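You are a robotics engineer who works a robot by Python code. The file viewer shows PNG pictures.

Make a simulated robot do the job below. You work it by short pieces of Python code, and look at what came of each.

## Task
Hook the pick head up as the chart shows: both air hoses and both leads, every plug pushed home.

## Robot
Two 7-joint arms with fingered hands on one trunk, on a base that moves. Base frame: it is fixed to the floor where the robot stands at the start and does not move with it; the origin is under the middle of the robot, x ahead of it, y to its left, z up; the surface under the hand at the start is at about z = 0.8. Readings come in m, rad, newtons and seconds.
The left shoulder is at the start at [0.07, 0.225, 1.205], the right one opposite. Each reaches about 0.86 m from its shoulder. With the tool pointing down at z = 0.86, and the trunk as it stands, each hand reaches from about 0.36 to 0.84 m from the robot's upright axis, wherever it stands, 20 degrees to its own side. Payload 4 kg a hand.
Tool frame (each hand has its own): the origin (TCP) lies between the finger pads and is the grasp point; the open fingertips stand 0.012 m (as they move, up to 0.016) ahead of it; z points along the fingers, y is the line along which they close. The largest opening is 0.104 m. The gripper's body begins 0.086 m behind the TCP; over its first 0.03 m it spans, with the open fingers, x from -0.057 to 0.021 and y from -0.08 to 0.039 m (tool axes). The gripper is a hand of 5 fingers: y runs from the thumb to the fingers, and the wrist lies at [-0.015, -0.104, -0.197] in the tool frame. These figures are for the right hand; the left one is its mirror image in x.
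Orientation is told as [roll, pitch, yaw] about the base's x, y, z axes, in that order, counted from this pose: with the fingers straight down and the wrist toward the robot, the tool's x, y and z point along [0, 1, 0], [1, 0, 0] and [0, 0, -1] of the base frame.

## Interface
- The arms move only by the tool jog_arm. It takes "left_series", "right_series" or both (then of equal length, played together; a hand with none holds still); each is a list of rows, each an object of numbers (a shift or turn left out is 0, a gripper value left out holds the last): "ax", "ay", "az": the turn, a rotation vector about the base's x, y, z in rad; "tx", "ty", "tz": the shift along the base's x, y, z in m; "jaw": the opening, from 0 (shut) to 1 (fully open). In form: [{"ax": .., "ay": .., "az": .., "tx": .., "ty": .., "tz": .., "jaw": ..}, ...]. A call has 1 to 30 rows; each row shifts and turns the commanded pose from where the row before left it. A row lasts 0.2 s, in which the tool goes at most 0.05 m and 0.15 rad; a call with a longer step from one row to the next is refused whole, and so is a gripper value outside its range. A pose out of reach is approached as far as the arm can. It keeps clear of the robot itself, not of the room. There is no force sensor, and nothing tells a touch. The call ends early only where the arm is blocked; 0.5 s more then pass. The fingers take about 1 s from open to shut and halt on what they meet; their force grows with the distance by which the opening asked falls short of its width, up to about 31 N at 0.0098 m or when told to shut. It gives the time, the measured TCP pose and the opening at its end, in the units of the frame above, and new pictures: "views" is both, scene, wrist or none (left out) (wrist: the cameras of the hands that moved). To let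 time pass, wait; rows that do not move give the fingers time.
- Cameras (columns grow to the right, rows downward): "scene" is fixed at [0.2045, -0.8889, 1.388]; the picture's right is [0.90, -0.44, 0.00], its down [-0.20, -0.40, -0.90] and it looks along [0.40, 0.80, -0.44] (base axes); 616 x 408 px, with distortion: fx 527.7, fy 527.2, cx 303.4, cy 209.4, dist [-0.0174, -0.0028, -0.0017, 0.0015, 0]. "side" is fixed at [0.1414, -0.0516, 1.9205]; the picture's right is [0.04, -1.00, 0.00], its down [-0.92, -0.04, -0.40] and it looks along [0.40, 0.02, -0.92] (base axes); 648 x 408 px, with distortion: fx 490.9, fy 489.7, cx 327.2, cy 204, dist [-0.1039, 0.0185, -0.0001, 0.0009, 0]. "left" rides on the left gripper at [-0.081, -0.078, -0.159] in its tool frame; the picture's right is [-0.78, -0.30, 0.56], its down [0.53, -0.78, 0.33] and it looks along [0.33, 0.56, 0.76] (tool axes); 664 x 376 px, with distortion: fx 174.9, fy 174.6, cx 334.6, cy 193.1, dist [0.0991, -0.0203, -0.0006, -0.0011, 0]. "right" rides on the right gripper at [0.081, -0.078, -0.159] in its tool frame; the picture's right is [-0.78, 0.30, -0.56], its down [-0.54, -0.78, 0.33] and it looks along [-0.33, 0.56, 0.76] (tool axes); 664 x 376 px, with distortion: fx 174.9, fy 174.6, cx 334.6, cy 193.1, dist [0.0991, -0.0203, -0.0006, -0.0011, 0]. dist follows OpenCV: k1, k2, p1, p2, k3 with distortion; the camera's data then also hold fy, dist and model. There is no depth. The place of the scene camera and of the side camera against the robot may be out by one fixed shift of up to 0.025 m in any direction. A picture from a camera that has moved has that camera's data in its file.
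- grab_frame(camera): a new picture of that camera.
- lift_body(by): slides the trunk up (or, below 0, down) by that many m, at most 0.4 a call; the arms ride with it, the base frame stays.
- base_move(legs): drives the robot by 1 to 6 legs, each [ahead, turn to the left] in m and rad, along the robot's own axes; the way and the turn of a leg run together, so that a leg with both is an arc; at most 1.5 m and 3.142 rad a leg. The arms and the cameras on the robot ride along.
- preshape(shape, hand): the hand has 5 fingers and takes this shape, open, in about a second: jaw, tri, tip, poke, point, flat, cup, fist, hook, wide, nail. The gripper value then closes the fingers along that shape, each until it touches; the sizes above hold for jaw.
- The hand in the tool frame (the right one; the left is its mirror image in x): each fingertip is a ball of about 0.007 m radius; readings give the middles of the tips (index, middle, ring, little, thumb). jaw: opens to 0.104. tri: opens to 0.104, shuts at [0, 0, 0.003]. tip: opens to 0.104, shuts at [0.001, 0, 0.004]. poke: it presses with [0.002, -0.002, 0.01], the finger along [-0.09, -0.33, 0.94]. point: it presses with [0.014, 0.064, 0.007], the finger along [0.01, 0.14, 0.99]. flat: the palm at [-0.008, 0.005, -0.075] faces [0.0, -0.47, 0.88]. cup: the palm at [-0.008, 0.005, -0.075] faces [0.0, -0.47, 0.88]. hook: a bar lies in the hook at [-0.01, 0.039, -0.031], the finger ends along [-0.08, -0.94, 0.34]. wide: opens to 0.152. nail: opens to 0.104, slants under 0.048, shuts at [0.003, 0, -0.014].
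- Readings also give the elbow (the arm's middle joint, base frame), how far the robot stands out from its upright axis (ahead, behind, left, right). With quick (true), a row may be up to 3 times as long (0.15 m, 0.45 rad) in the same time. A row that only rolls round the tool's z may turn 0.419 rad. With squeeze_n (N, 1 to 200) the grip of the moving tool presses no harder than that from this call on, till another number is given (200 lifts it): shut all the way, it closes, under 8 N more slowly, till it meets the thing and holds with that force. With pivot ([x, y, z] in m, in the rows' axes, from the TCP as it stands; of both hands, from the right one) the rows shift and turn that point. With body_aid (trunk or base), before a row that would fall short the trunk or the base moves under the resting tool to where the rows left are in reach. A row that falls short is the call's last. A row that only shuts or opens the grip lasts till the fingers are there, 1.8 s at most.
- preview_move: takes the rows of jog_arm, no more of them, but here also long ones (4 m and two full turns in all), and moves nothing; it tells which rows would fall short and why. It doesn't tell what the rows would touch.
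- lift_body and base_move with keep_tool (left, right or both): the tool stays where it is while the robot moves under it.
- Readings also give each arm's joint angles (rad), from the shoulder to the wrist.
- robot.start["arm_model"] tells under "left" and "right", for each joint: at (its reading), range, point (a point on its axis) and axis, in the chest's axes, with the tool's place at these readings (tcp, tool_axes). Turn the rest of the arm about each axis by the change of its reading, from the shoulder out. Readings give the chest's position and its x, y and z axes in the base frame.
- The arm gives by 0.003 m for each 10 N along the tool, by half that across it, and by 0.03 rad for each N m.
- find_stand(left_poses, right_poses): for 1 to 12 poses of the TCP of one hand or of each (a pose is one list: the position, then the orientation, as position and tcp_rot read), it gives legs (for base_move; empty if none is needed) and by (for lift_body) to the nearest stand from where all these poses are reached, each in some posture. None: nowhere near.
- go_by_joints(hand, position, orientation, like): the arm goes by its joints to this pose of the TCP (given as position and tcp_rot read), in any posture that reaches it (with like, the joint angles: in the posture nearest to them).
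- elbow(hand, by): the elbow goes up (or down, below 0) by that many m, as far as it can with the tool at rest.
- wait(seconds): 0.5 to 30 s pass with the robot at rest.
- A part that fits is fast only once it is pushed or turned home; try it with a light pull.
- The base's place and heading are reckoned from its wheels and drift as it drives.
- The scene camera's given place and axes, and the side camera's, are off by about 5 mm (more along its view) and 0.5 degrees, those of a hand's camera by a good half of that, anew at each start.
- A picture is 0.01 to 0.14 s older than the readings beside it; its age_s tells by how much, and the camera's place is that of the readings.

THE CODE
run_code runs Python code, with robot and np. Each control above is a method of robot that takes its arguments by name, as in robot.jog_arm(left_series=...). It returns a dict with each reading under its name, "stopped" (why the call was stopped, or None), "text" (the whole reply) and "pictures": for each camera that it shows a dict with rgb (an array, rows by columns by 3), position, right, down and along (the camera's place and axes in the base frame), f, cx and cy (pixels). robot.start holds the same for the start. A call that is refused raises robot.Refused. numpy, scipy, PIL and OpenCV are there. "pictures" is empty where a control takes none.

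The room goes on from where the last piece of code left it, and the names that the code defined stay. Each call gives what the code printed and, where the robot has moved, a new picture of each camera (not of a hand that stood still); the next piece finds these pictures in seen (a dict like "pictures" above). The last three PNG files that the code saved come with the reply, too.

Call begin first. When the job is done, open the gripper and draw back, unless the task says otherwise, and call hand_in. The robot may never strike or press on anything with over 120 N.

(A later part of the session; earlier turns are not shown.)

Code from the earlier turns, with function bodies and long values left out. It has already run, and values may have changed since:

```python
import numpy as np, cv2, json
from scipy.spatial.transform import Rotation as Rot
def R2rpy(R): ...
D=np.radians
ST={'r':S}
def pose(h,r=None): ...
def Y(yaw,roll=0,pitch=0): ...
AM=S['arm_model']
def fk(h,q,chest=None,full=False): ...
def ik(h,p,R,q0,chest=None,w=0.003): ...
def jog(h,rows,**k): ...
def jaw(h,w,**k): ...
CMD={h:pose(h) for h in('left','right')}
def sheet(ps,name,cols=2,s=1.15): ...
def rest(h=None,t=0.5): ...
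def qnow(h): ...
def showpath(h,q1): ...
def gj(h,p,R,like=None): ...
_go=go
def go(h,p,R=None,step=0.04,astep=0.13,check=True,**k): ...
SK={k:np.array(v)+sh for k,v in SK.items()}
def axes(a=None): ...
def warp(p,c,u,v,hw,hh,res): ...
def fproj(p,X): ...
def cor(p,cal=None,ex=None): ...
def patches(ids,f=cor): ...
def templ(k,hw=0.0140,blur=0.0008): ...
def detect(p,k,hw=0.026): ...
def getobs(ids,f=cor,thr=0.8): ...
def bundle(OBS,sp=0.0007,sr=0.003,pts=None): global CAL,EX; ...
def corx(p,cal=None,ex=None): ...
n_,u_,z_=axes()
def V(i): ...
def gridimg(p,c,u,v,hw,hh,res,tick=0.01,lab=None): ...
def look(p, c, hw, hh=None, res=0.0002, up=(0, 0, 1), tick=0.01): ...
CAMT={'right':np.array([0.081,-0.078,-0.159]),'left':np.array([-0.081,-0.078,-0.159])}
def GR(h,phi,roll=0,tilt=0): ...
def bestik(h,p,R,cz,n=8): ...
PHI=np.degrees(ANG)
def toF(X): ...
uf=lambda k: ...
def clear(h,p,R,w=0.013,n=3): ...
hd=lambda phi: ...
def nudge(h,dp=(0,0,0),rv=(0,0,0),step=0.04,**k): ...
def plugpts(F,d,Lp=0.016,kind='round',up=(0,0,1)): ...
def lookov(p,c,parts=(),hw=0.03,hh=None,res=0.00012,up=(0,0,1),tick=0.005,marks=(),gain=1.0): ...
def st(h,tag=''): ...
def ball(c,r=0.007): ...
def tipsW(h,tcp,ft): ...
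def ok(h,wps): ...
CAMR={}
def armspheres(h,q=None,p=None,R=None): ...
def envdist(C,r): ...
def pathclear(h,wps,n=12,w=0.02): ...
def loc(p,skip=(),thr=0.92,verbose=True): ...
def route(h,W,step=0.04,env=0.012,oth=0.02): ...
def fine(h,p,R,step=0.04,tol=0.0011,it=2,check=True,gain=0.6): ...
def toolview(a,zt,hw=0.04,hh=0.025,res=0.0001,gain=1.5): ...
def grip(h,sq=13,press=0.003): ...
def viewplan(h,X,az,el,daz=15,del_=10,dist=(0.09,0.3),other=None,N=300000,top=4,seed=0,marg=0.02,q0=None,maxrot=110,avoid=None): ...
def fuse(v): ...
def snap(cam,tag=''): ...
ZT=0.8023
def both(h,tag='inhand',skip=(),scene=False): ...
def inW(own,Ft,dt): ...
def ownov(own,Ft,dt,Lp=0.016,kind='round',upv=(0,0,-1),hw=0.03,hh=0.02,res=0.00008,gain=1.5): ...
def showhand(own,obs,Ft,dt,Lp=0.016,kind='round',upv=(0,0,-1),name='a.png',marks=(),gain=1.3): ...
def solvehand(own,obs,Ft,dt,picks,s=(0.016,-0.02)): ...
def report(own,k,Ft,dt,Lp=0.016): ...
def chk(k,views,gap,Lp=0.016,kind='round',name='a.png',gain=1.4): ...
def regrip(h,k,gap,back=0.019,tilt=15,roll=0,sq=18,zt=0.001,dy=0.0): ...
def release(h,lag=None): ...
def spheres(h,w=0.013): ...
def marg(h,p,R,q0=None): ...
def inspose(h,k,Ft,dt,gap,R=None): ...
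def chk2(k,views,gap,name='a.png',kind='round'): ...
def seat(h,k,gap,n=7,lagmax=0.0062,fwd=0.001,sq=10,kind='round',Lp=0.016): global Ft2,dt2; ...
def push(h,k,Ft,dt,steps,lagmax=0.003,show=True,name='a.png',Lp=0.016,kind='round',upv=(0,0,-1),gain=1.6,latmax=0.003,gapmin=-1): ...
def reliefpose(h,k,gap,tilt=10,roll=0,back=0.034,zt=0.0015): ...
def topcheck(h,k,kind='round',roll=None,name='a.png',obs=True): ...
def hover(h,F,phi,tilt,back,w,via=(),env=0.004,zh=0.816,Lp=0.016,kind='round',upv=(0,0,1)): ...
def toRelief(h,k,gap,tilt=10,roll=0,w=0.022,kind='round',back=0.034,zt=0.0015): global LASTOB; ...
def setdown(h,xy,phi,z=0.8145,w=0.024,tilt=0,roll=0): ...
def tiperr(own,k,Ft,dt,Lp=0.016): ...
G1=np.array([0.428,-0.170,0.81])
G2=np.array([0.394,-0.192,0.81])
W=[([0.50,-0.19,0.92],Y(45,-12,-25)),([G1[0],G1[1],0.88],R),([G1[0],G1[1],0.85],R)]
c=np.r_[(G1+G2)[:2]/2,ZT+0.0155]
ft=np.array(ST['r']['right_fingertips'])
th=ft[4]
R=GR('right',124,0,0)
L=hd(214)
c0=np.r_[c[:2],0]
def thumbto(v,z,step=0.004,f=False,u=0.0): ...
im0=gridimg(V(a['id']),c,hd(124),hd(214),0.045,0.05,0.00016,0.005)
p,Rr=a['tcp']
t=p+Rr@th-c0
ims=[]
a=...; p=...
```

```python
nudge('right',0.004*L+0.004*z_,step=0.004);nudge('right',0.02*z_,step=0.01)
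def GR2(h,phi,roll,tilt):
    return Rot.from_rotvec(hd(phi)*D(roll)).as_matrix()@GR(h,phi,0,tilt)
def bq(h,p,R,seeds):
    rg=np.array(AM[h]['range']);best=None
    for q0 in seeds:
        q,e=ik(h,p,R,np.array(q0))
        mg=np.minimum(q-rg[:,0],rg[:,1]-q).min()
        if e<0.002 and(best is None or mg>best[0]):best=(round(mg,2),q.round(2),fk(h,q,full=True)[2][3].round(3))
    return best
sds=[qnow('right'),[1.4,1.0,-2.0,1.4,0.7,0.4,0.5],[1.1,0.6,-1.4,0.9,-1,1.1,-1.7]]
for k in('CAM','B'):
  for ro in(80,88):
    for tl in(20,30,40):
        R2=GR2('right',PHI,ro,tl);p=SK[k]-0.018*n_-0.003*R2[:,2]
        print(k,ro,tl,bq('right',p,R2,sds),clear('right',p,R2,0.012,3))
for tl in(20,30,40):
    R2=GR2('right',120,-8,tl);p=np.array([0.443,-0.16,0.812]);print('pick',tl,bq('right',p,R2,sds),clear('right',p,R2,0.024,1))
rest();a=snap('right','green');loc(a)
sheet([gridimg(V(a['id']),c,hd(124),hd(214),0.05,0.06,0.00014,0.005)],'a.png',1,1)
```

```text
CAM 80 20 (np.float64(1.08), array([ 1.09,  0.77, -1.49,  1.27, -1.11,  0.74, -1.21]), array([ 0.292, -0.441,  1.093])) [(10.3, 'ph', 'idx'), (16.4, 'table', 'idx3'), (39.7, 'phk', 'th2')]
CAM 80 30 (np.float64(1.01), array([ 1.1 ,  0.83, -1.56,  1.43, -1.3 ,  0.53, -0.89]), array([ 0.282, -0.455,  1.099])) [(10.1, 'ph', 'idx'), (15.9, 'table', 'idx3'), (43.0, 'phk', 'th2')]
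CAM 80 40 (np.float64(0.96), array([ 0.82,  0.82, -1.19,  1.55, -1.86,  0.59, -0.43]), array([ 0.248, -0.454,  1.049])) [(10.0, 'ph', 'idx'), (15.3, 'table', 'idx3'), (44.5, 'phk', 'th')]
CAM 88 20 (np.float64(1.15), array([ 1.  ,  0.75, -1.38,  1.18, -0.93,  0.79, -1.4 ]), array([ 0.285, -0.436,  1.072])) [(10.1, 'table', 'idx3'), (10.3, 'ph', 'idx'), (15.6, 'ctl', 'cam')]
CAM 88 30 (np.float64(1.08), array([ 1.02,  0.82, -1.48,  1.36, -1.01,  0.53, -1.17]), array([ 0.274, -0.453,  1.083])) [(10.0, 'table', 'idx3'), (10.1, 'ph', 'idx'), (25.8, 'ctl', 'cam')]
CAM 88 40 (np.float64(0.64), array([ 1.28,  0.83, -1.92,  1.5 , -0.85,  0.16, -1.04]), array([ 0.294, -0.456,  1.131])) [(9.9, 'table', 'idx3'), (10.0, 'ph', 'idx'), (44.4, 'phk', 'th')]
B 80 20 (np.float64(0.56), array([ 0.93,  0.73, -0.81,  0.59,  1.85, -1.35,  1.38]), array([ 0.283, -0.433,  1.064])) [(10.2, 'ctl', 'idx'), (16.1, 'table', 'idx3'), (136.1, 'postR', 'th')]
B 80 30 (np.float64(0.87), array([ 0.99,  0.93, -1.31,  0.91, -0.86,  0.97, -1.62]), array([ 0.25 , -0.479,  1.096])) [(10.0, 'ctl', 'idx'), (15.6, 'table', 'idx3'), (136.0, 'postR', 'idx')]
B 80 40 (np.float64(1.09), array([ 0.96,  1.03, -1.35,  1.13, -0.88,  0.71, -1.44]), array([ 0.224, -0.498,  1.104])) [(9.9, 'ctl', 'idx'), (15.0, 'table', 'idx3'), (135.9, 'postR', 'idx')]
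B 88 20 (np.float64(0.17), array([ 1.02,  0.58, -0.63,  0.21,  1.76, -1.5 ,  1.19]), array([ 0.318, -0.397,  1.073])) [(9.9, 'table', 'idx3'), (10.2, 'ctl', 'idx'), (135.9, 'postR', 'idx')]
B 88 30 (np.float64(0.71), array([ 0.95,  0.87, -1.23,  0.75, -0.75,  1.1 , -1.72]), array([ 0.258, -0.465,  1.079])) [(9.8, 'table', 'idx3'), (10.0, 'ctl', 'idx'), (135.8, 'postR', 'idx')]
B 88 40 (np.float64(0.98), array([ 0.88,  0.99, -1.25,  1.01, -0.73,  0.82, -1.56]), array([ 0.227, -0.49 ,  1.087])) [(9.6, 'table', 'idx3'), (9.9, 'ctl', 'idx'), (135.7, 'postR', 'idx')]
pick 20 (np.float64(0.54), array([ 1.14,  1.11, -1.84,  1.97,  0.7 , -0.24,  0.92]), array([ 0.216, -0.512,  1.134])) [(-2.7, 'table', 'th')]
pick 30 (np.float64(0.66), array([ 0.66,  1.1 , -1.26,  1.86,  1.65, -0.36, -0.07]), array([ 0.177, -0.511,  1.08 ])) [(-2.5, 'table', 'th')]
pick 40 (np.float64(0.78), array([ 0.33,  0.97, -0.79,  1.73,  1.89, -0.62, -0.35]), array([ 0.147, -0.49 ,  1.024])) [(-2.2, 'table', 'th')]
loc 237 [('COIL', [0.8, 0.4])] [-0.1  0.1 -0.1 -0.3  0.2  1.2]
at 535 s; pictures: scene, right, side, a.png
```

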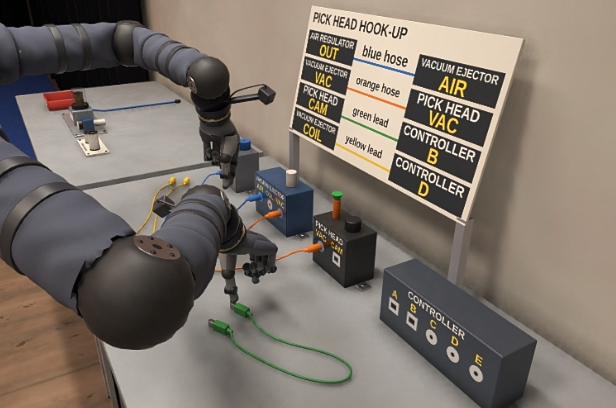

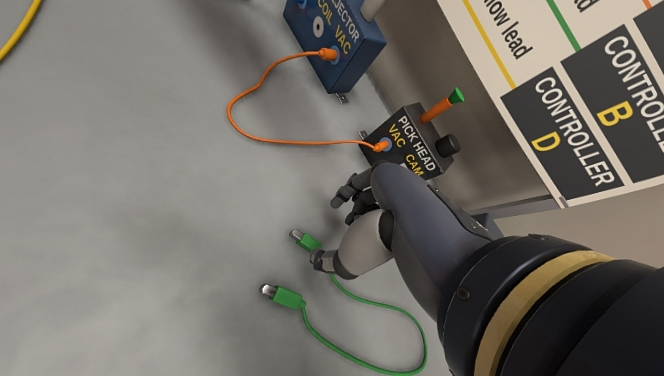

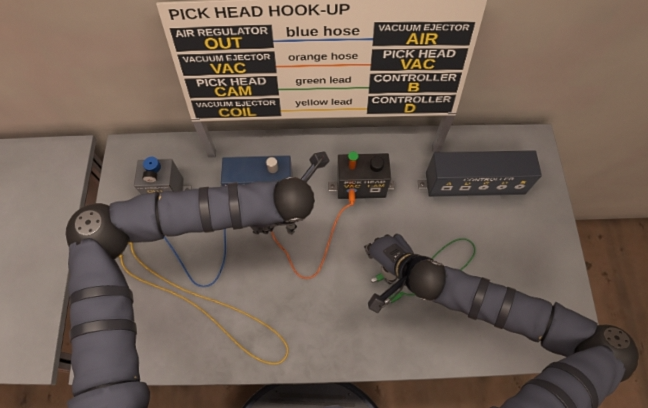

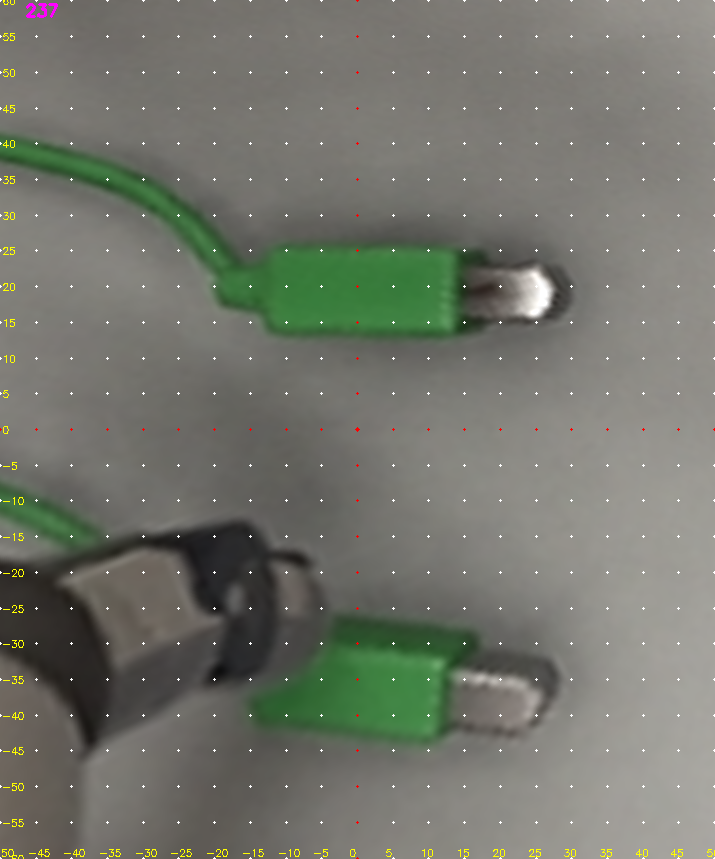

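```python
def plugpts(F,d,Lp=0.016,kind='round',up=(0,0,1)):
    d=np.array(d)/np.linalg.norm(d);s=np.cross(up,d);s/=np.linalg.norm(s);v=np.cross(d,s)
    if kind=='round':
        t=np.linspace(0,2*np.pi,25)[:-1];C=np.outer(np.cos(t),s)+np.outer(np.sin(t),v)
        return [np.r_[F+0.0065*C,F-0.028*d+0.0065*C],np.r_[F+0.00275*C,F+(Lp-0.0015)*d+0.00275*C,F+Lp*d+0.0014*C]]
    B=lambda a,b:np.array([i*a*s+j*b*v for i in(-1,1) for j in(-1,1)])
    return [np.r_[F+B(0.0078,0.0058),F-0.028*d+B(0.0078,0.0058)],np.r_[F+B(0.006,0.004),F+(Lp-0.002)*d+B(0.006,0.004),F+Lp*d+B(0.0045,0.0025)]]
Fg=c0+0.0123*hd(124)-0.038*L+(ZT+0.008)*z_;ph=118.7
Rp=GR2('right',ph,-6,32);tg=Fg-0.016*hd(ph)-0.0038*Rp[:,2]+0.0005*z_
jaw('right',0.028,squeeze_n=200)
W=[(tg+0.045*z_,Rp)]
print(ok('right',W+[(tg,Rp)]))
route('right',W,step=0.02)
fine('right',tg+0.02*z_,Rp,step=0.01);rest();a1=snap('right','green');loc(a1)
def flatov(v,F,ph,up):return lookov(V(v['id']),F-0.008*hd(ph),plugpts(F,hd(ph),0.013,'flat',up),0.035,0.025,0.0001,gain=1.3)
sheet([flatov(a1,Fg,ph,hd(ph+90))],'a.png',1,1);print(qnow('right'))
```

```text
ok
route right 0.035 0.158 ok
right at [ 0.4456 -0.165   0.8585] [31.9 -5.9 29.1] err mm [ 1.6  0.5 -0.5] mrad [-3.  0.  7.] elb [0.1972, -0.5234, 1.1347] w 0.0278
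right fine [ 0.4433 -0.1662  0.8341] err [-0.7 -0.7  0.1] [ 6. -3. -6.] elb [0.1975, -0.5184, 1.1244]
loc 238 [('COIL', [2.2, 1.1]), ('CAM', [1.6, 0.4]), ('B', [1.8, -0.1]), ('A', [1.8, -0.1])] [-0.   1.1 -0.2 -1.3  0.8  2.3]
[ 0.974  1.154 -1.592  1.887  1.836 -0.279 -0.093]
at 540 s; pictures: scene, right, side, a.png
```

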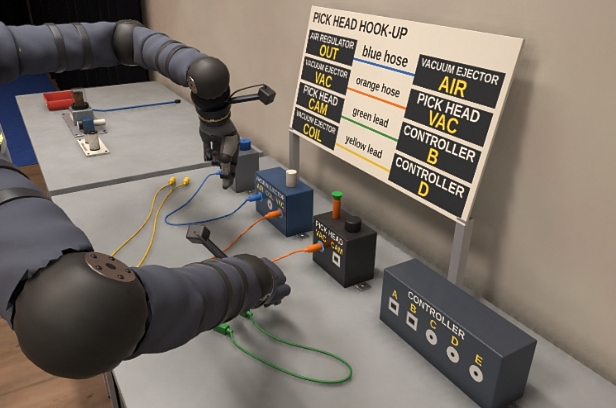

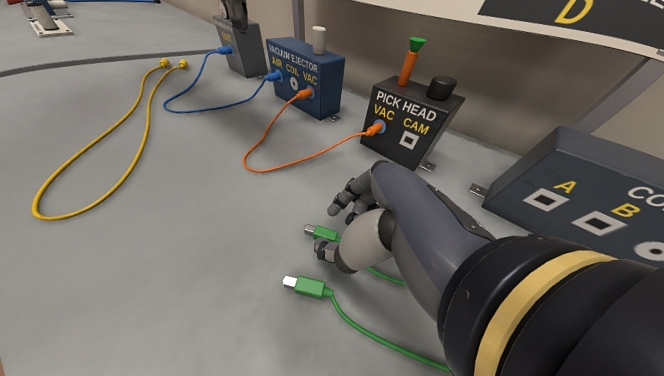

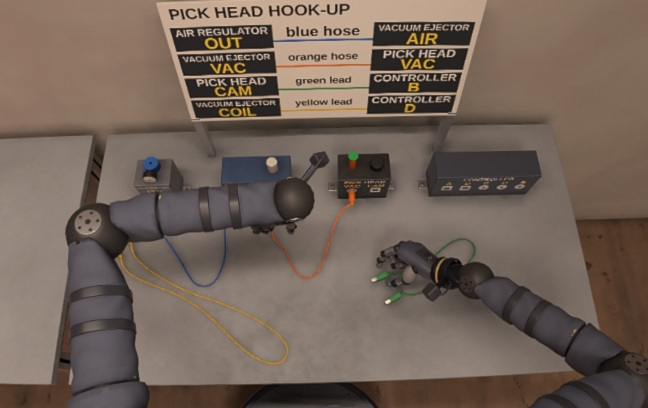

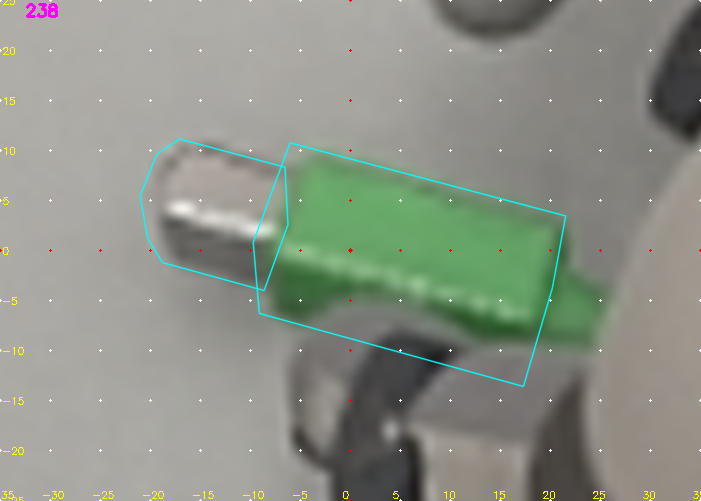

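```python
Fg=Fg-0.0013*hd(ph);tg=tg-0.0013*hd(ph)
fine('right',tg,Rp,step=0.006);st('right')
p,Rr=pose('right');print('tips z above table',((p+np.array(ST['r']['right_fingertips'])[[0,4]]@Rr.T)[:,2]-ZT).round(4))
a1=snap('right','green');loc(a1)
jaw('right',0,squeeze_n=4);st('right','4N')
jaw('right',0,squeeze_n=12);st('right','12N')
rest();a2=snap('right','green');loc(a2)
p,Rr=pose('right');print('tips z above table',((p+np.array(ST['r']['right_fingertips'])[[0,4]]@Rr.T)[:,2]-ZT).round(4))
sheet([flatov(v,Fg,ph,hd(ph+90)) for v in(a1,a2)],'a.png',2,1)
```

```text
right fine [ 0.4455 -0.1666  0.8144] err [0.9 0.1 0.4] [-6.  4.  6.] elb [0.2008, -0.5143, 1.1114]
 right w 0.0283 tips [[-0.2, 20.9, 4.3], [-9.0, -4.5, -47.0], [1.0, -22.9, 3.5]] tcp [ 0.4455 -0.1666  0.8144] [31.8 -5.6 29. ]
tips z above table [0.0104 0.0074]
loc 239 [('COIL', [-0.6, -0.1]), ('CAM', [-0.2, 0.2]), ('B', [-0.2, 0.4]), ('A', [-0.2, 0.3])] [ 0.1 -0.1 -0.1  0.7  0.7 -0.4]
4N right w 0.0091 tips [[1.0, 11.2, 4.4], [-8.8, -3.3, -51.5], [1.9, -12.5, 3.0]] tcp [ 0.4445 -0.1683  0.8139] [31.8 -5.7 29. ]
12N right w 0.0066 tips [[1.5, 9.9, 4.3], [-7.9, -3.9, -57.3], [1.9, -12.7, 3.3]] tcp [ 0.4447 -0.1683  0.8139] [31.8 -5.7 29. ]
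loc 240 [('COIL', [1.4, -0.5]), ('CAM', [1.0, -0.3]), ('B', [1.1, -0.1]), ('A', [1.1, -0.2])] [-0.   0.7  0.2  1.4 -0.4  1.3]
tips z above table [0.0097 0.0086]
at 545 s; pictures: scene, right, side, a.png
```

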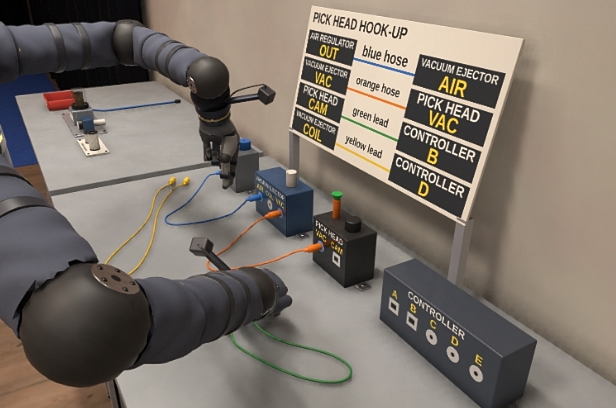

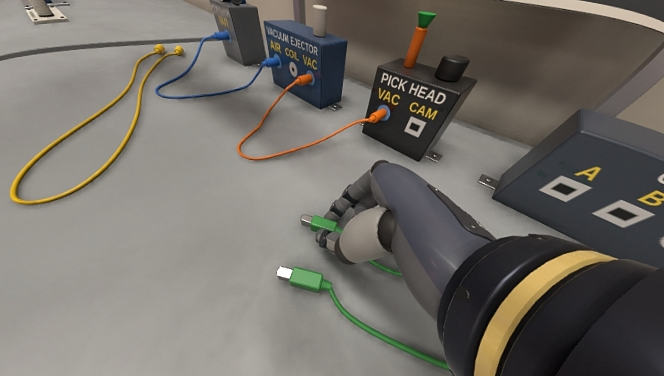

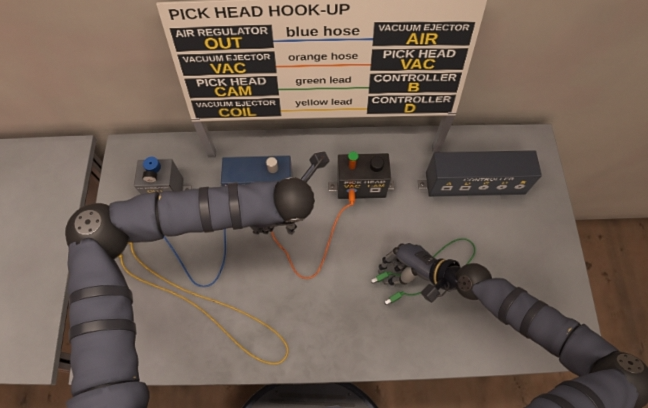

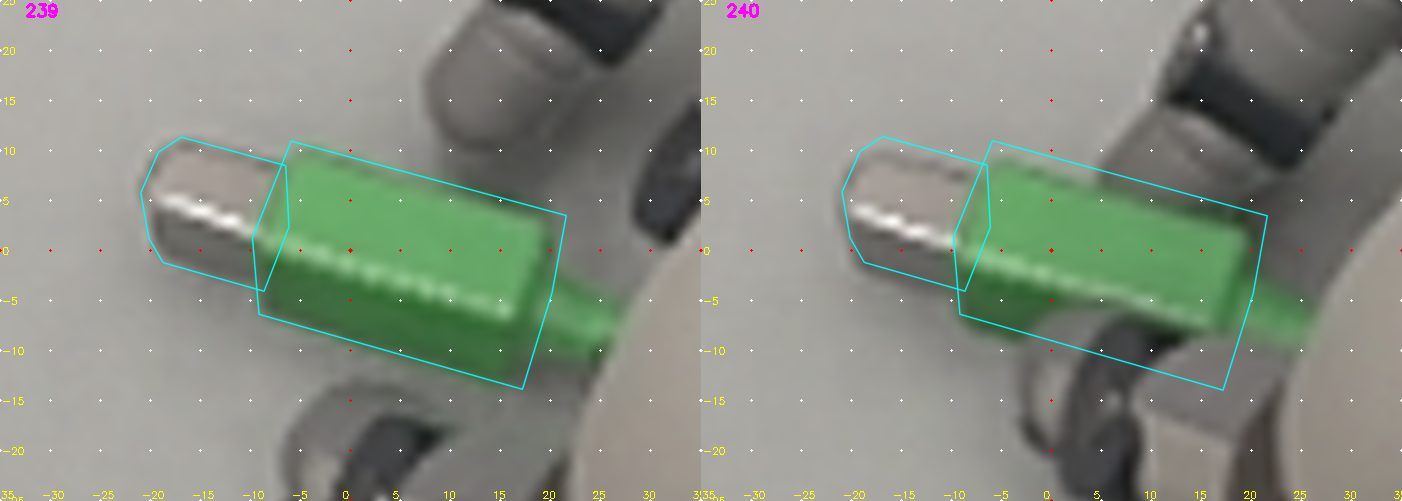

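```python
p,Rr=a2['tcp'];Ft=Rr.T@(Fg+0.001*hd(ph+90)-p);dt=Rr.T@hd(ph);ut=Rr.T@hd(ph+90);print(Ft,dt,ut)
nudge('right',0.008*z_,step=0.004);nudge('right',0.032*z_,step=0.008);st('right','lifted')
W=[([0.475,-0.20,0.865],GR2('right',85,10,32)),([0.51,-0.24,0.87],GR2('right',45,40,32)),([0.55,-0.27,0.87],GR2('right',PHI,84,32))]
print(pathclear('right',W),ok('right',W))
for p_,R_ in W:
    go('right',p_,R_,step=0.015,astep=0.07);st('right');print(qnow('right'))
```

```text
[ 0.0155 -0.0005  0.0124] [0.8494 0.0064 0.5277] [ 0.0577 -0.9951 -0.0807]
lifted right w 0.0076 tips [[0.9, 10.9, 3.6], [-8.4, -2.4, -56.9], [0.5, -12.5, 3.0]] tcp [ 0.4449 -0.1675  0.8506] [31.8 -5.7 29. ]
(np.float64(0.029), np.float64(0.196)) ok
right at [ 0.4756 -0.1993  0.8639] [32.1 10.1 -4.9] err mm [ 0.6  0.7 -1.1] mrad [2. 1. 2.] elb [0.1884, -0.5247, 1.1385] w 0.0071
 right w 0.0071 tips [[1.3, 11.0, 4.9], [-8.4, -2.4, -56.9], [2.0, -12.1, 2.6]] tcp [ 0.4756 -0.1993  0.8639] [32.1 10.1 -4.9]
[ 1.044  1.199 -1.518  2.03   0.929 -0.609  1.37 ]
right at [ 0.5104 -0.238   0.8669] [ 31.9  40.1 -44.7] err mm [ 0.4  2.  -3.1] mrad [1. 2. 5.] elb [0.2087, -0.5148, 1.1392] w 0.0063
 right w 0.0063 tips [[1.3, 11.0, 4.9], [-8.4, -2.4, -56.9], [2.0, -12.1, 2.6]] tcp [ 0.5104 -0.238   0.8669] [ 31.9  40.1 -44.7]
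[ 1.075  1.15  -1.436  1.841  1.299 -0.881  1.843]
right at [ 0.5498 -0.2708  0.8678] [ 33.2  83.9 -84.9] err mm [-0.2 -0.8 -2.2] mrad [-1. -2. -0.] elb [0.1791, -0.5266, 1.12] w 0.0063
 right w 0.0063 tips [[1.3, 11.0, 4.9], [-8.4, -2.4, -56.9], [2.0, -12.1, 2.6]] tcp [ 0.5498 -0.2708  0.8678] [ 33.2  83.9 -84.9]
[ 0.833  1.185 -1.299  1.583  2.145 -0.602  1.861]
at 556 s; pictures: scene, right, side
```

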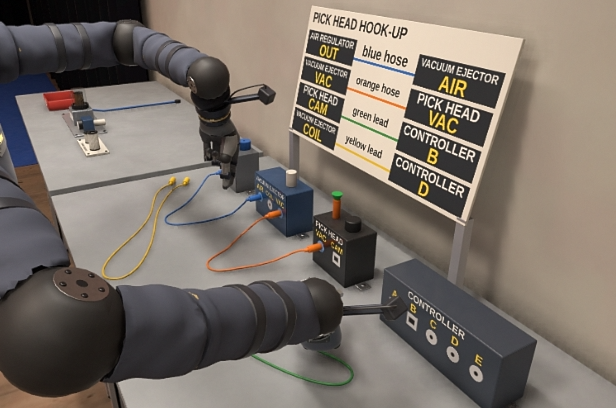

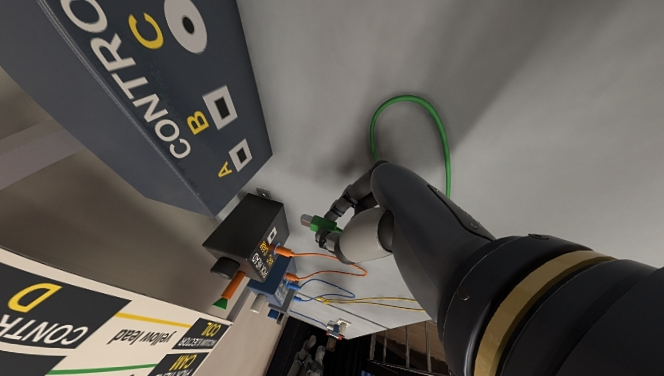

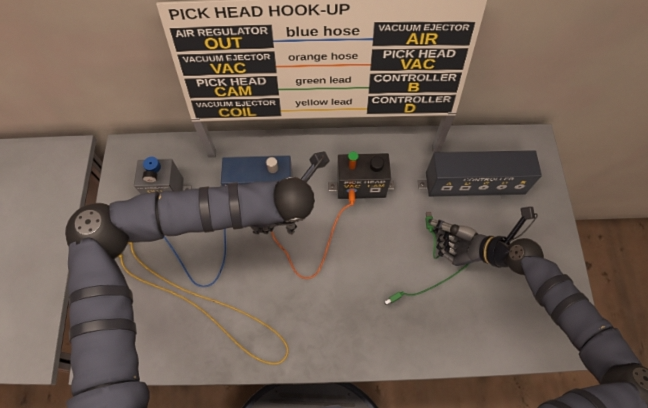

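```python
Rb=GR2('right',PHI,84,32);pb=SK['B']-Rb@Ft
qb,e=ik('right',pb,Rb,qnow('right'));print(qb.round(2),e)
oth=np.r_[armspheres('right',qb),armspheres('right')]
for az,el in[(110,55),(140,45),(100,30),(150,65)]:
    print(az,el);vp=viewplan('left',SK['B']-0.01*n_,az,el,daz=20,del_=15,dist=(0.1,0.35),top=3,maxrot=130,other=oth)
```

```text
[ 0.92  0.92 -1.19  0.88  2.29 -0.99  1.52] 0.0001195958587628683
110 55
140 45
100 30
150 65
at 556 s; pictures: none, as the robot has not moved
```

```python
def fkv(h,Q):
    m=AM[h];N=len(Q);R=np.tile(np.eye(3),(N,1,1));t=np.zeros((N,3));P=[]
    for i in range(7):
        a=np.array(m['axis'][i]);a=a/np.linalg.norm(a);p=np.array(m['point'][i])
        P.append(R@p+t)
        Ri=Rot.from_rotvec(np.outer(Q[:,i]-m['at'][i],a)).as_matrix()
        t=t+np.einsum('nij,nj->ni',R,p-Ri@p);R=R@Ri
    c=np.array(ST['r']['chest position'])
    return R@np.array(m['tcp'])+t+c,R@np.array(m['tool_axes']).T,np.stack(P,1)+c
def vplan(h,X,other,azr,elr,N=400000,top=4,seed=0,marg=0.03,jm=0.3,wq=0.02,q0=None,zmin=0.85,wd=0.025):
    rng=np.random.default_rng(seed);rg=np.array(AM[h]['range']);lo=rg[:,0]+jm;hi=rg[:,1]-jm
    lo[0]=0.5;hi[0]=1.9;lo[1]=-0.15;hi[1]=1.2;lo[3]=0.45;lo[2]=-2.2;hi[2]=-0.6
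    q0=qnow(h) if q0 is None else q0
    def ev(Q):
        P,R,J=fkv(h,Q);C=P+R@CAMT[h];r=C-X;ds=np.linalg.norm(r,axis=1)
        az=np.degrees(np.arctan2(r[:,1],r[:,0]))%360;el=np.degrees(np.arcsin(r[:,2]/ds))
        xc=np.einsum('ij,nkj,nk->ni',CAMR[h],R,-r);x=xc[:,0]/xc[:,2];y=xc[:,1]/xc[:,2];r2=x*x+y*y;g=1+0.0991*r2-0.0203*r2**2
        u=174.9*x*g+334.6;v=174.6*y*g+193.1;uu=u if h=='left' else 669-u
        m=(xc[:,2]>0)&(r2<2.2)&(v>45)&(v<330)&(uu>100)&(uu<600)&((uu>385)|(v<125))&(az>azr[0])&(az<azr[1])&(el>elr[0])&(el<elr[1])&(ds<0.5)
        idx=np.where(m)[0];nm,A=spheres(h,wd)
        Cs=P[idx,None]+np.einsum('nij,kj->nki',R[idx],A[:,:3]);rad=list(A[:,3])
        for a_,b_,r0,r1 in[(1,3,.06,.06),(3,5,.06,.045)]:
            t=np.linspace(0.3,1,5)[None,:,None];Cs=np.concatenate([Cs,J[idx,a_,None]+(J[idx,b_]-J[idx,a_])[:,None]*t],1);rad+=list(r0+(r1-r0)*t.ravel())
        rad=np.array(rad);k=(envdist(Cs,rad).min(1)>marg)&((Cs[...,2]-rad).min(1)>zmin);idx=idx[k];Cs=Cs[k]
        sc=xc[idx,2]*np.sqrt(1+r2[idx])**0.5+wq*np.linalg.norm(Q[idx]-q0,axis=1);o=np.argsort(sc)[:1500];idx=idx[o];Cs=Cs[o];sc=sc[o]
        k=(np.linalg.norm(Cs[:,:,None]-other[None,None,:,:3],axis=-1)-rad[None,:,None]-other[None,None,:,3]).min((1,2))>marg+0.01 if len(idx) else np.zeros(0,bool)
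        idx=idx[k];return [(s,Q[i],P[i],R[i],ds[i],az[i],el[i],u[i],v[i]) for s,i in zip(sc[k],idx)]
    E=ev(rng.uniform(lo,hi,(N,7)))
    if not E:print('none');return []
    out=[]
    for e in E[:top]:
        for sg in(0.15,0.07):
            E2=ev(np.clip(e[1]+rng.normal(0,sg,(8000,7)),lo,hi))
            if E2 and E2[0][0]<e[0]:e=E2[0]
        out.append((e[2],e[3],e[1]));print(len(out)-1,e[2].round(3),np.degrees(R2rpy(e[3])).round(),'dist %.3f az %.0f el %.0f uv %.0f %.0f'%e[4:],e[1].round(2))
    return out
print(qnow('left'))
vpA=vplan('left',SK['B']-0.01*n_,oth,(95,150),(35,80))
vpB=vplan('left',SK['B']-0.01*n_,oth,(95,150),(5,35))
```

```text
[ 1.546  0.358 -1.642  1.731  1.285 -1.789  2.405]
0 [ 0.45  -0.259  0.899] [27. 72. 92.] dist 0.246 az 107 el 39 uv 593 63 [ 1.22 -0.15 -1.53  0.97  1.84 -1.16  2.16]
1 [ 0.46  -0.22   0.879] [ 1. 60. 60.] dist 0.262 az 110 el 42 uv 598 78 [ 1.04 -0.15 -1.21  1.07  1.25 -1.46  2.12]
2 [ 0.463 -0.226  0.877] [ 0. 62. 57.] dist 0.253 az 109 el 43 uv 589 67 [ 1.13 -0.15 -1.35  1.01  1.43 -1.35  2.06]
3 [ 0.64  -0.151  0.958] [ 23. -37. -21.] dist 0.269 az 145 el 35 uv 599 103 [ 1.32 -0.15 -1.78  1.26  0.01 -1.37  1.44]
0 [ 0.453 -0.277  0.921] [ 84.  70. 161.] dist 0.251 az 105 el 30 uv 599 101 [ 0.95 -0.15 -1.12  1.01  1.63 -1.22  2.36]
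1 [ 0.446 -0.286  0.95 ] [ 145.   51. -129.] dist 0.260 az 113 el 11 uv 578 48 [ 0.55 -0.15 -0.85  1.14  1.78 -0.96  2.03]
2 [ 0.69  -0.208  0.984] [ 75. -48. -88.] dist 0.223 az 128 el 13 uv 585 81 [ 1.14 -0.15 -1.78  0.89 -1.13 -0.87  1.7 ]
3 [ 0.435 -0.278  0.911] [ 114.   79. -170.] dist 0.259 az 111 el 25 uv 592 62 [ 0.87 -0.06 -1.2   1.16  1.64 -1.01  2.24]
at 556 s; pictures: none, as the robot has not moved
```

```python
Pl,Rl,ql_=vpA[3]
jaw('left',0.022)
W=[([0.56,-0.02,1.0],Y(25,10,-20)),(Pl+[0,0,0.02],Rl)]
print(pathclear('left',W),ok('left',W))
route('left',W,env=0.01);print(qnow('left'))
own,ob=both('right')
showhand(own,[ob],Ft,dt,0.012,'flat',ut)
```

```text
(np.float64(0.038), np.float64(0.112)) ok
route left 0.038 0.112 ok
left at [ 0.5629 -0.0178  0.998 ] [ 10.3 -19.8  24.9] err mm [ 2.9  2.2 -2. ] mrad [ 2.  5. -1.] elb [0.3991, 0.1877, 1.2466] w 0.0217
left at [ 0.6394 -0.15    0.976 ] [ 23.4 -36.4 -21.1] err mm [-0.7  1.2 -2.4] mrad [ 8. -1.  1.] elb [0.3825, 0.1588, 1.134] w 0.0217
[ 1.339 -0.141 -1.754  1.29   0.024 -1.396  1.407]
loc 242 [('CAM', [0.1, -0.5]), ('B', [0.2, -0.4]), ('A', [0.1, -0.5])] [ 0.1  0.1  0.4  0.2 -0.2 -0.3]
at 561 s; pictures: scene, left, side, a.png
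```

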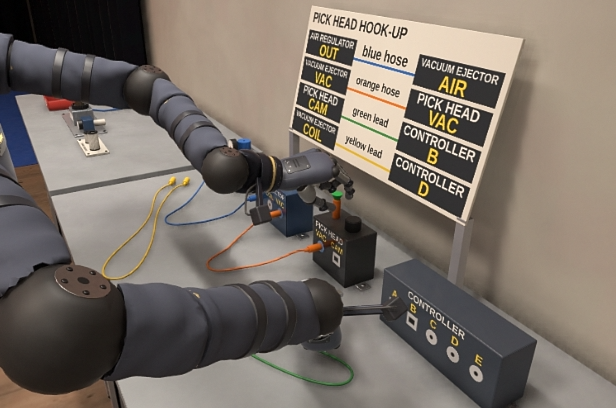

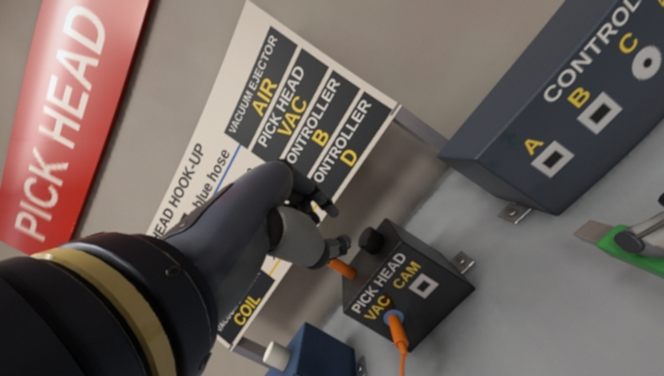

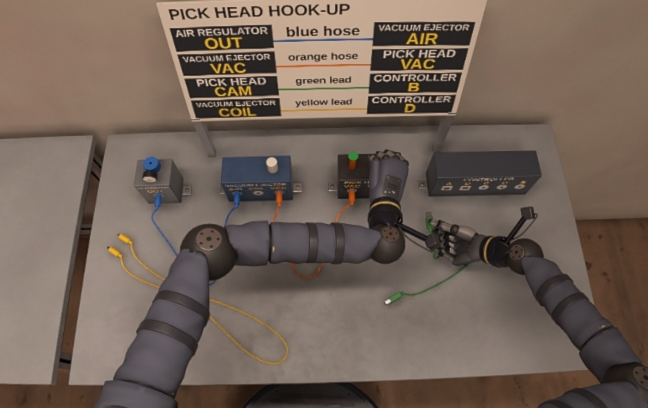

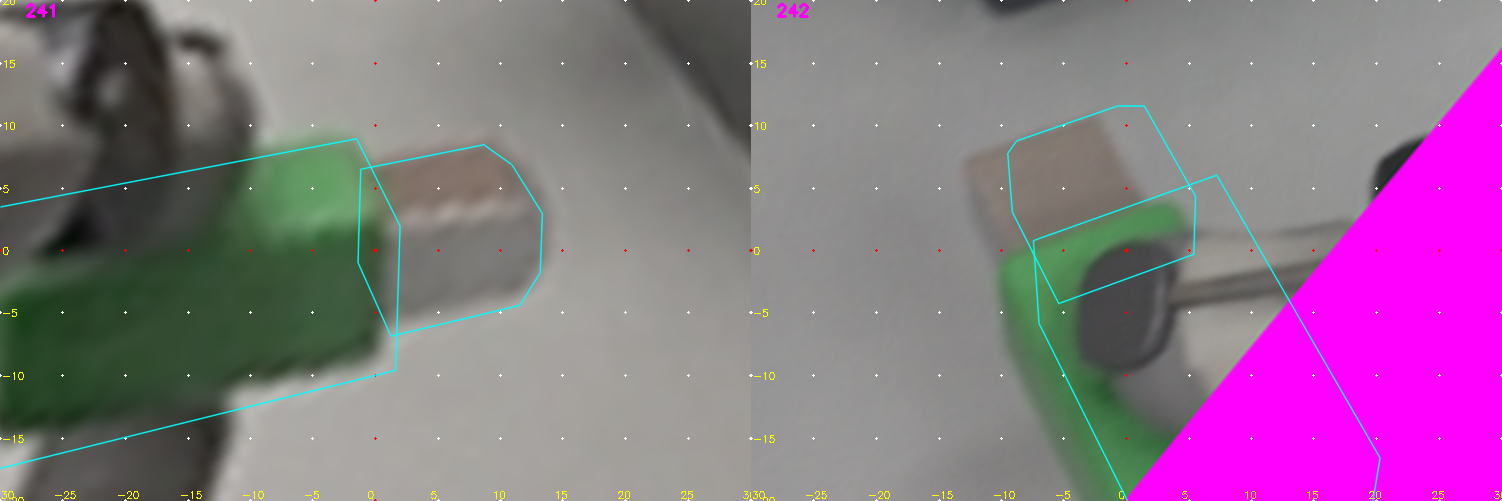

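```python
def boxedges(F,d,up,C,Lp=0.012):
    d=d/np.linalg.norm(d);s=np.cross(up,d);s/=np.linalg.norm(s);v=np.cross(d,s);A=np.array([d,s,v]);E=[]
    for cen,hf in[(F-0.014*d,np.array([0.0136,0.0074,0.0054])),(F+Lp/2*d,np.array([Lp/2,0.0058,0.0038]))]:
        cc=A@(C-cen)
        for ax in range(3):
            i,j=[k for k in range(3) if k!=ax]
            for si in(-1,1):
                for sj in(-1,1):
                    if si*cc[i]>hf[i] or sj*cc[j]>hf[j]:
                        m=cen+si*hf[i]*A[i]+sj*hf[j]*A[j];E.append((m-hf[ax]*A[ax],m+hf[ax]*A[ax]))
    return E
def fov(q,F,d,up,balls=(),hw=0.026,hh=0.02,res=0.00007,gain=1.4,marks=(),hole=None,c=None,vup=(0,0,1),Lp=0.012,draw=True):
    c=F if c is None else c
    W=lookov(q,c,[],hw,hh,res,gain=gain,marks=marks,up=vup);H,Wd=W.shape[:2]
    dd=c-q['position'];dd/=np.linalg.norm(dd);u=np.cross(dd,vup);u/=np.linalg.norm(u);v=np.cross(u,dd)
    def px(X):
        r=np.atleast_2d(X)-q['position'];Xp=q['position']+r*(((c-q['position'])@dd)/(r@dd))[:,None]-c
        return np.c_[Wd//2+Xp@u/res,H//2-Xp@v/res]
    if draw:
      for e in boxedges(F,d,up,q['position'],Lp):
        cv2.polylines(W,[(px(np.array(e))*16).astype(np.int32)],False,(0,255,255),1,cv2.LINE_AA,4)
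    for b in balls:
        x,y=px(b)[0];cv2.circle(W,(int(x),int(y)),int(0.007/res*((c-q['position'])@dd)/((b-q['position'])@dd)),(255,128,0),1,cv2.LINE_AA)
    if hole is not None:
        for a_,b_ in[(0.0066,0.0046),(0.012,0.012)]:
            cv2.polylines(W,[(px(np.array([SK[hole]+i*a_*u_+j*b_*z_ for i,j in[(-1,-1),(1,-1),(1,1),(-1,1)]]))*16).astype(np.int32)],True,(255,0,255),1,cv2.LINE_AA,4)
    return W
def showflat(pairs,Ft,dt,ut,name='a.png',hole=None,cols=2,**k):
    ims=[]
    for own,ob in pairs:
        p,R=own['tcp'];F,d=inW(own,Ft,dt);B=p+own['tips'][[0,4]]@R.T
        ims.append(fov(cor(own) if ob is None else V(ob['id']),F,d,R@ut,B,hole=hole,**k))
    sheet(ims,name,cols,1)
print(V(ob['id'])['position'])
W=[([0.585,-0.215,0.88],Rb)];print(pathclear('right',W))
route('right',W,step=0.012,oth=0.015)
own1,ob1=both('right')
showflat([(own1,None),(own1,ob1)],Ft,dt,ut)
```

```text
[ 0.4693 -0.2313  1.02  ]
(np.float64(0.029), np.float64(0.066))
route right 0.029 0.066 ok
right at [ 0.5858 -0.2159  0.8768] [ 33.1  84.1 -84.7] err mm [ 0.8 -0.9 -3.2] mrad [ 1. -2.  4.] elb [0.2168, -0.5037, 1.1082] w 0.0045
loc 244 [('CAM', [0.1, -0.5]), ('B', [0.1, -0.4]), ('A', [0.2, -0.5])] [ 0.1  0.2  0.4 -0.2 -0.2 -0.5]
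at 563 s; pictures: scene, right, side, a.png
```

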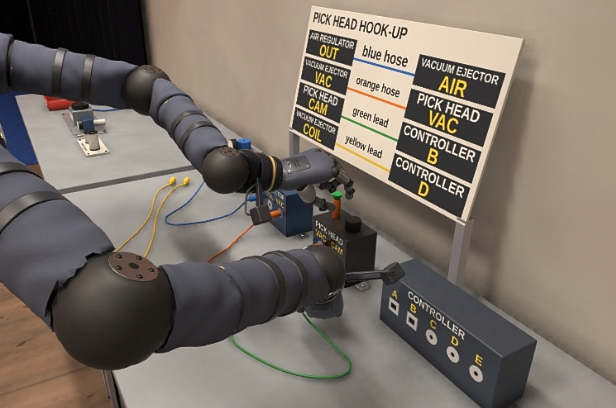

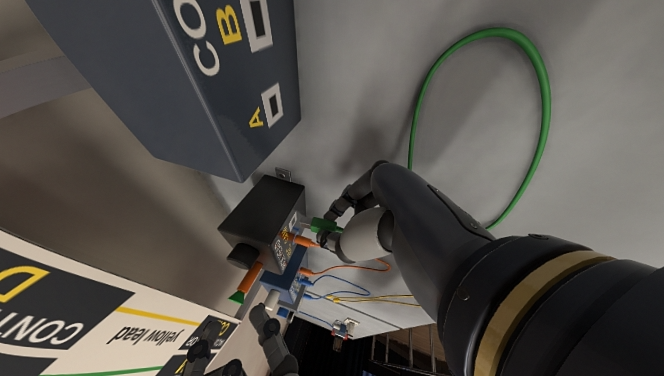

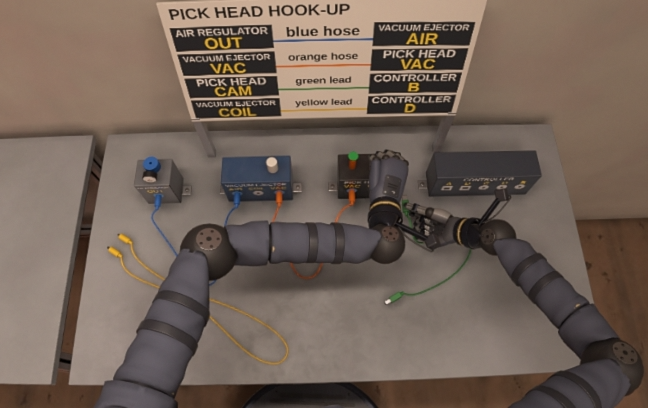

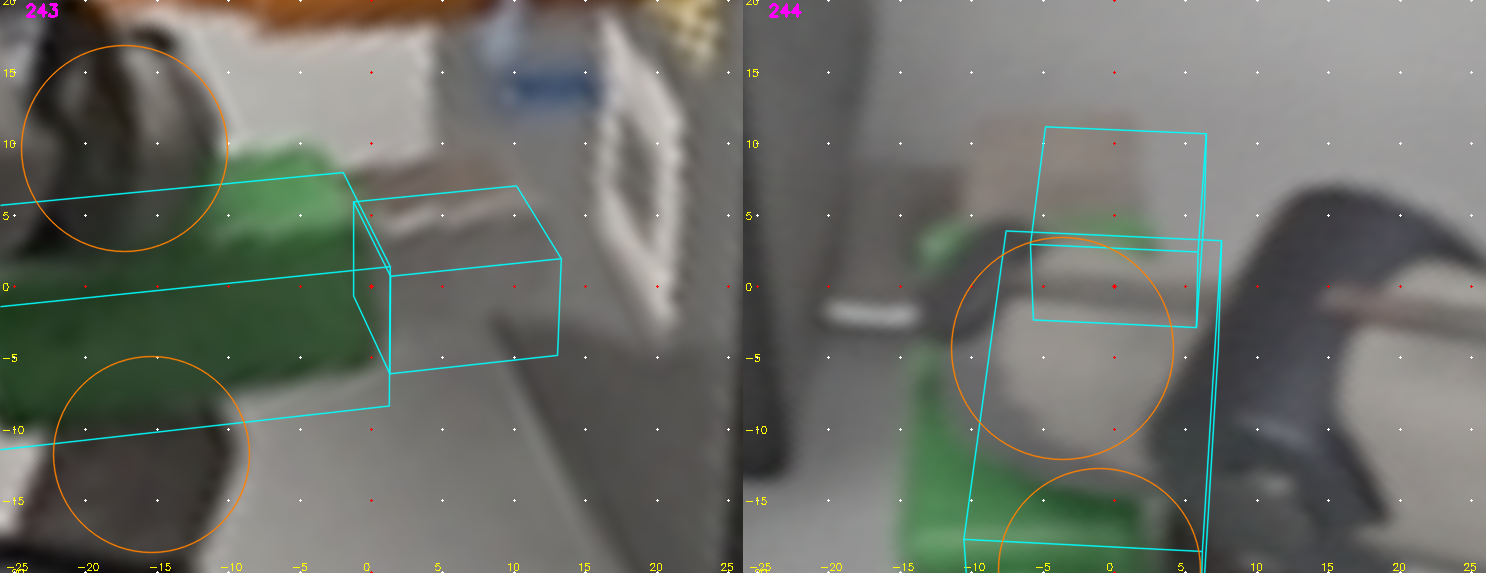

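```python
print(own['tips'][[0,4]]*1000,own1['tips'][[0,4]]*1000)
Ru=GR2('right',30,-3,32)
W=[([0.545,-0.245,0.862],GR2('right',12,55,32)),([0.52,-0.25,0.835],GR2('right',25,10,32)),([0.52,-0.25,0.822],Ru)]
print(pathclear('right',W),ok('right',W))
jaw('right',0,squeeze_n=7);st('right','7N')
for p_,R_ in W:
    go('right',p_,R_,step=0.025,astep=0.13,quiet=True);st('right')
a=snap('right','green');print(qnow('right'))
showflat([(a,None)],Ft,dt,ut,cols=1)
```

```text
[[  1.3  11.    4.9]
 [  2.  -12.1   2.6]] [[  1.3  11.    4.9]
 [  0.9 -12.2   4.4]]
(np.float64(0.009), np.float64(-0.022)) ok
7N right w 0.0054 tips [[1.3, 11.0, 4.9], [-7.9, -3.2, -57.3], [0.1, -12.3, 2.7]] tcp [ 0.5858 -0.2164  0.8768] [ 33.3  83.9 -84.5]
 right w 0.0041 tips [[1.3, 11.0, 4.9], [-8.0, -2.8, -53.9], [-0.7, -12.7, 3.2]] tcp [ 0.5458 -0.2466  0.8603] [ 32.1  55.1 -77.8]
 right w 0.0042 tips [[1.3, 11.0, 4.9], [-8.0, -2.8, -53.9], [-0.7, -12.7, 3.2]] tcp [ 0.5199 -0.2491  0.8335] [ 31.9   9.9 -64.9]
 right w 0.0042 tips [[1.3, 11.0, 4.9], [-8.0, -2.8, -53.9], [-0.7, -12.7, 3.2]] tcp [ 0.5192 -0.2504  0.8201] [ 31.8  -3.1 -60. ]
[ 1.101  0.909 -1.826  2.018  0.131 -1.428  2.744]
at 568 s; pictures: scene, right, side, a.png
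```

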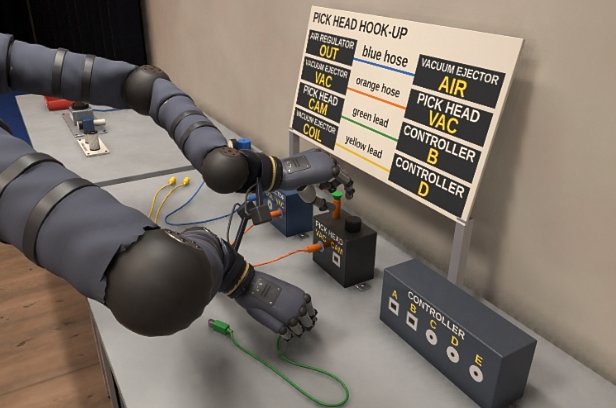

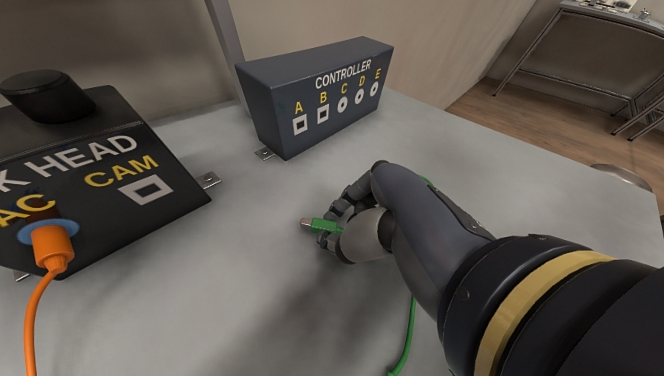

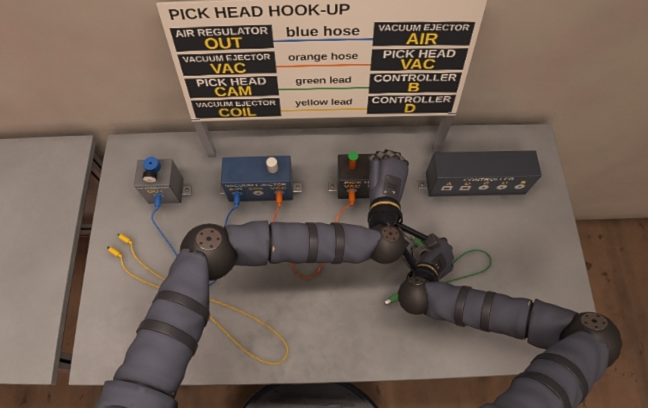

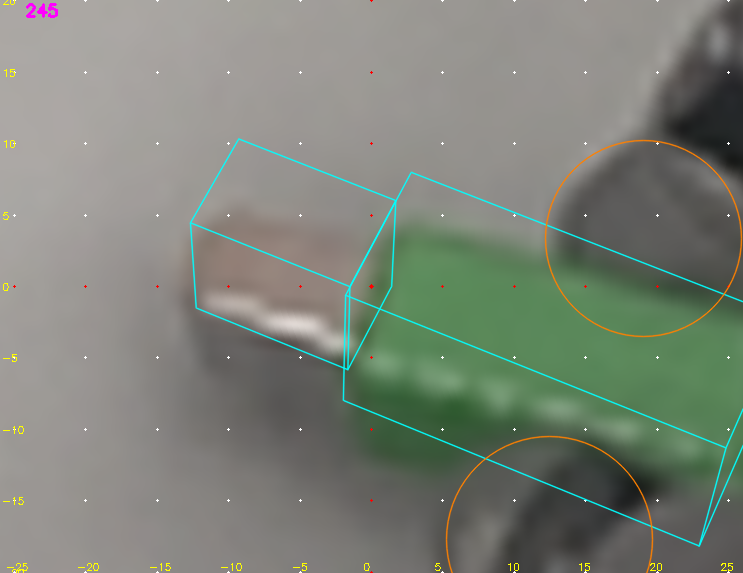

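```python
print(pose('left')[0],CMD['left'][0])
jaw('right',0.028,squeeze_n=200);nudge('right',0.004*z_)
own,ob=both('right');loc(own)
cc=np.array([0.534,-0.242,ZT+0.0156])
sheet([gridimg(V(own['id']),cc,hd(30),hd(120),0.04,0.03,0.0001,0.005),gridimg(V(ob['id']),cc,hd(30),hd(120),0.04,0.03,0.0001,0.005)],'a.png',2,1)
O=armspheres('left');A=armspheres('right');dd=np.linalg.norm(A[:,None,:3]-O[None,:,:3],axis=-1)-A[:,None,3]-O[None,:,3];i,j=np.unravel_index(dd.argmin(),dd.shape);print(dd.min(),i,j,A[i],O[j])
```

```text
[ 0.6398 -0.1502  0.976 ] [ 0.6401 -0.1512  0.9784]
loc 247 [('CAM', [0.1, -0.5]), ('B', [0.2, -0.5]), ('A', [0.1, -0.6])] [ 0.1  0.1  0.4 -0.1 -0.2 -0.1]
loc 246 [('CAM', [-0.1, -0.5]), ('D', [1.4, -0.5]), ('E', [1.7, -0.6]), ('C', [1.2, -0.5]), ('B', [0.9, -0.4]), ('A', [0.6, -0.6])] [ 0.7 -0.  -0.   0.6  0.4  0.8]
0.003997515336507232 17 16 [ 0.4589 -0.1758  1.0103  0.02  ] [ 0.4354 -0.1407  1.0661  0.046 ]
at 571 s; pictures: scene, right, side, a.png
```

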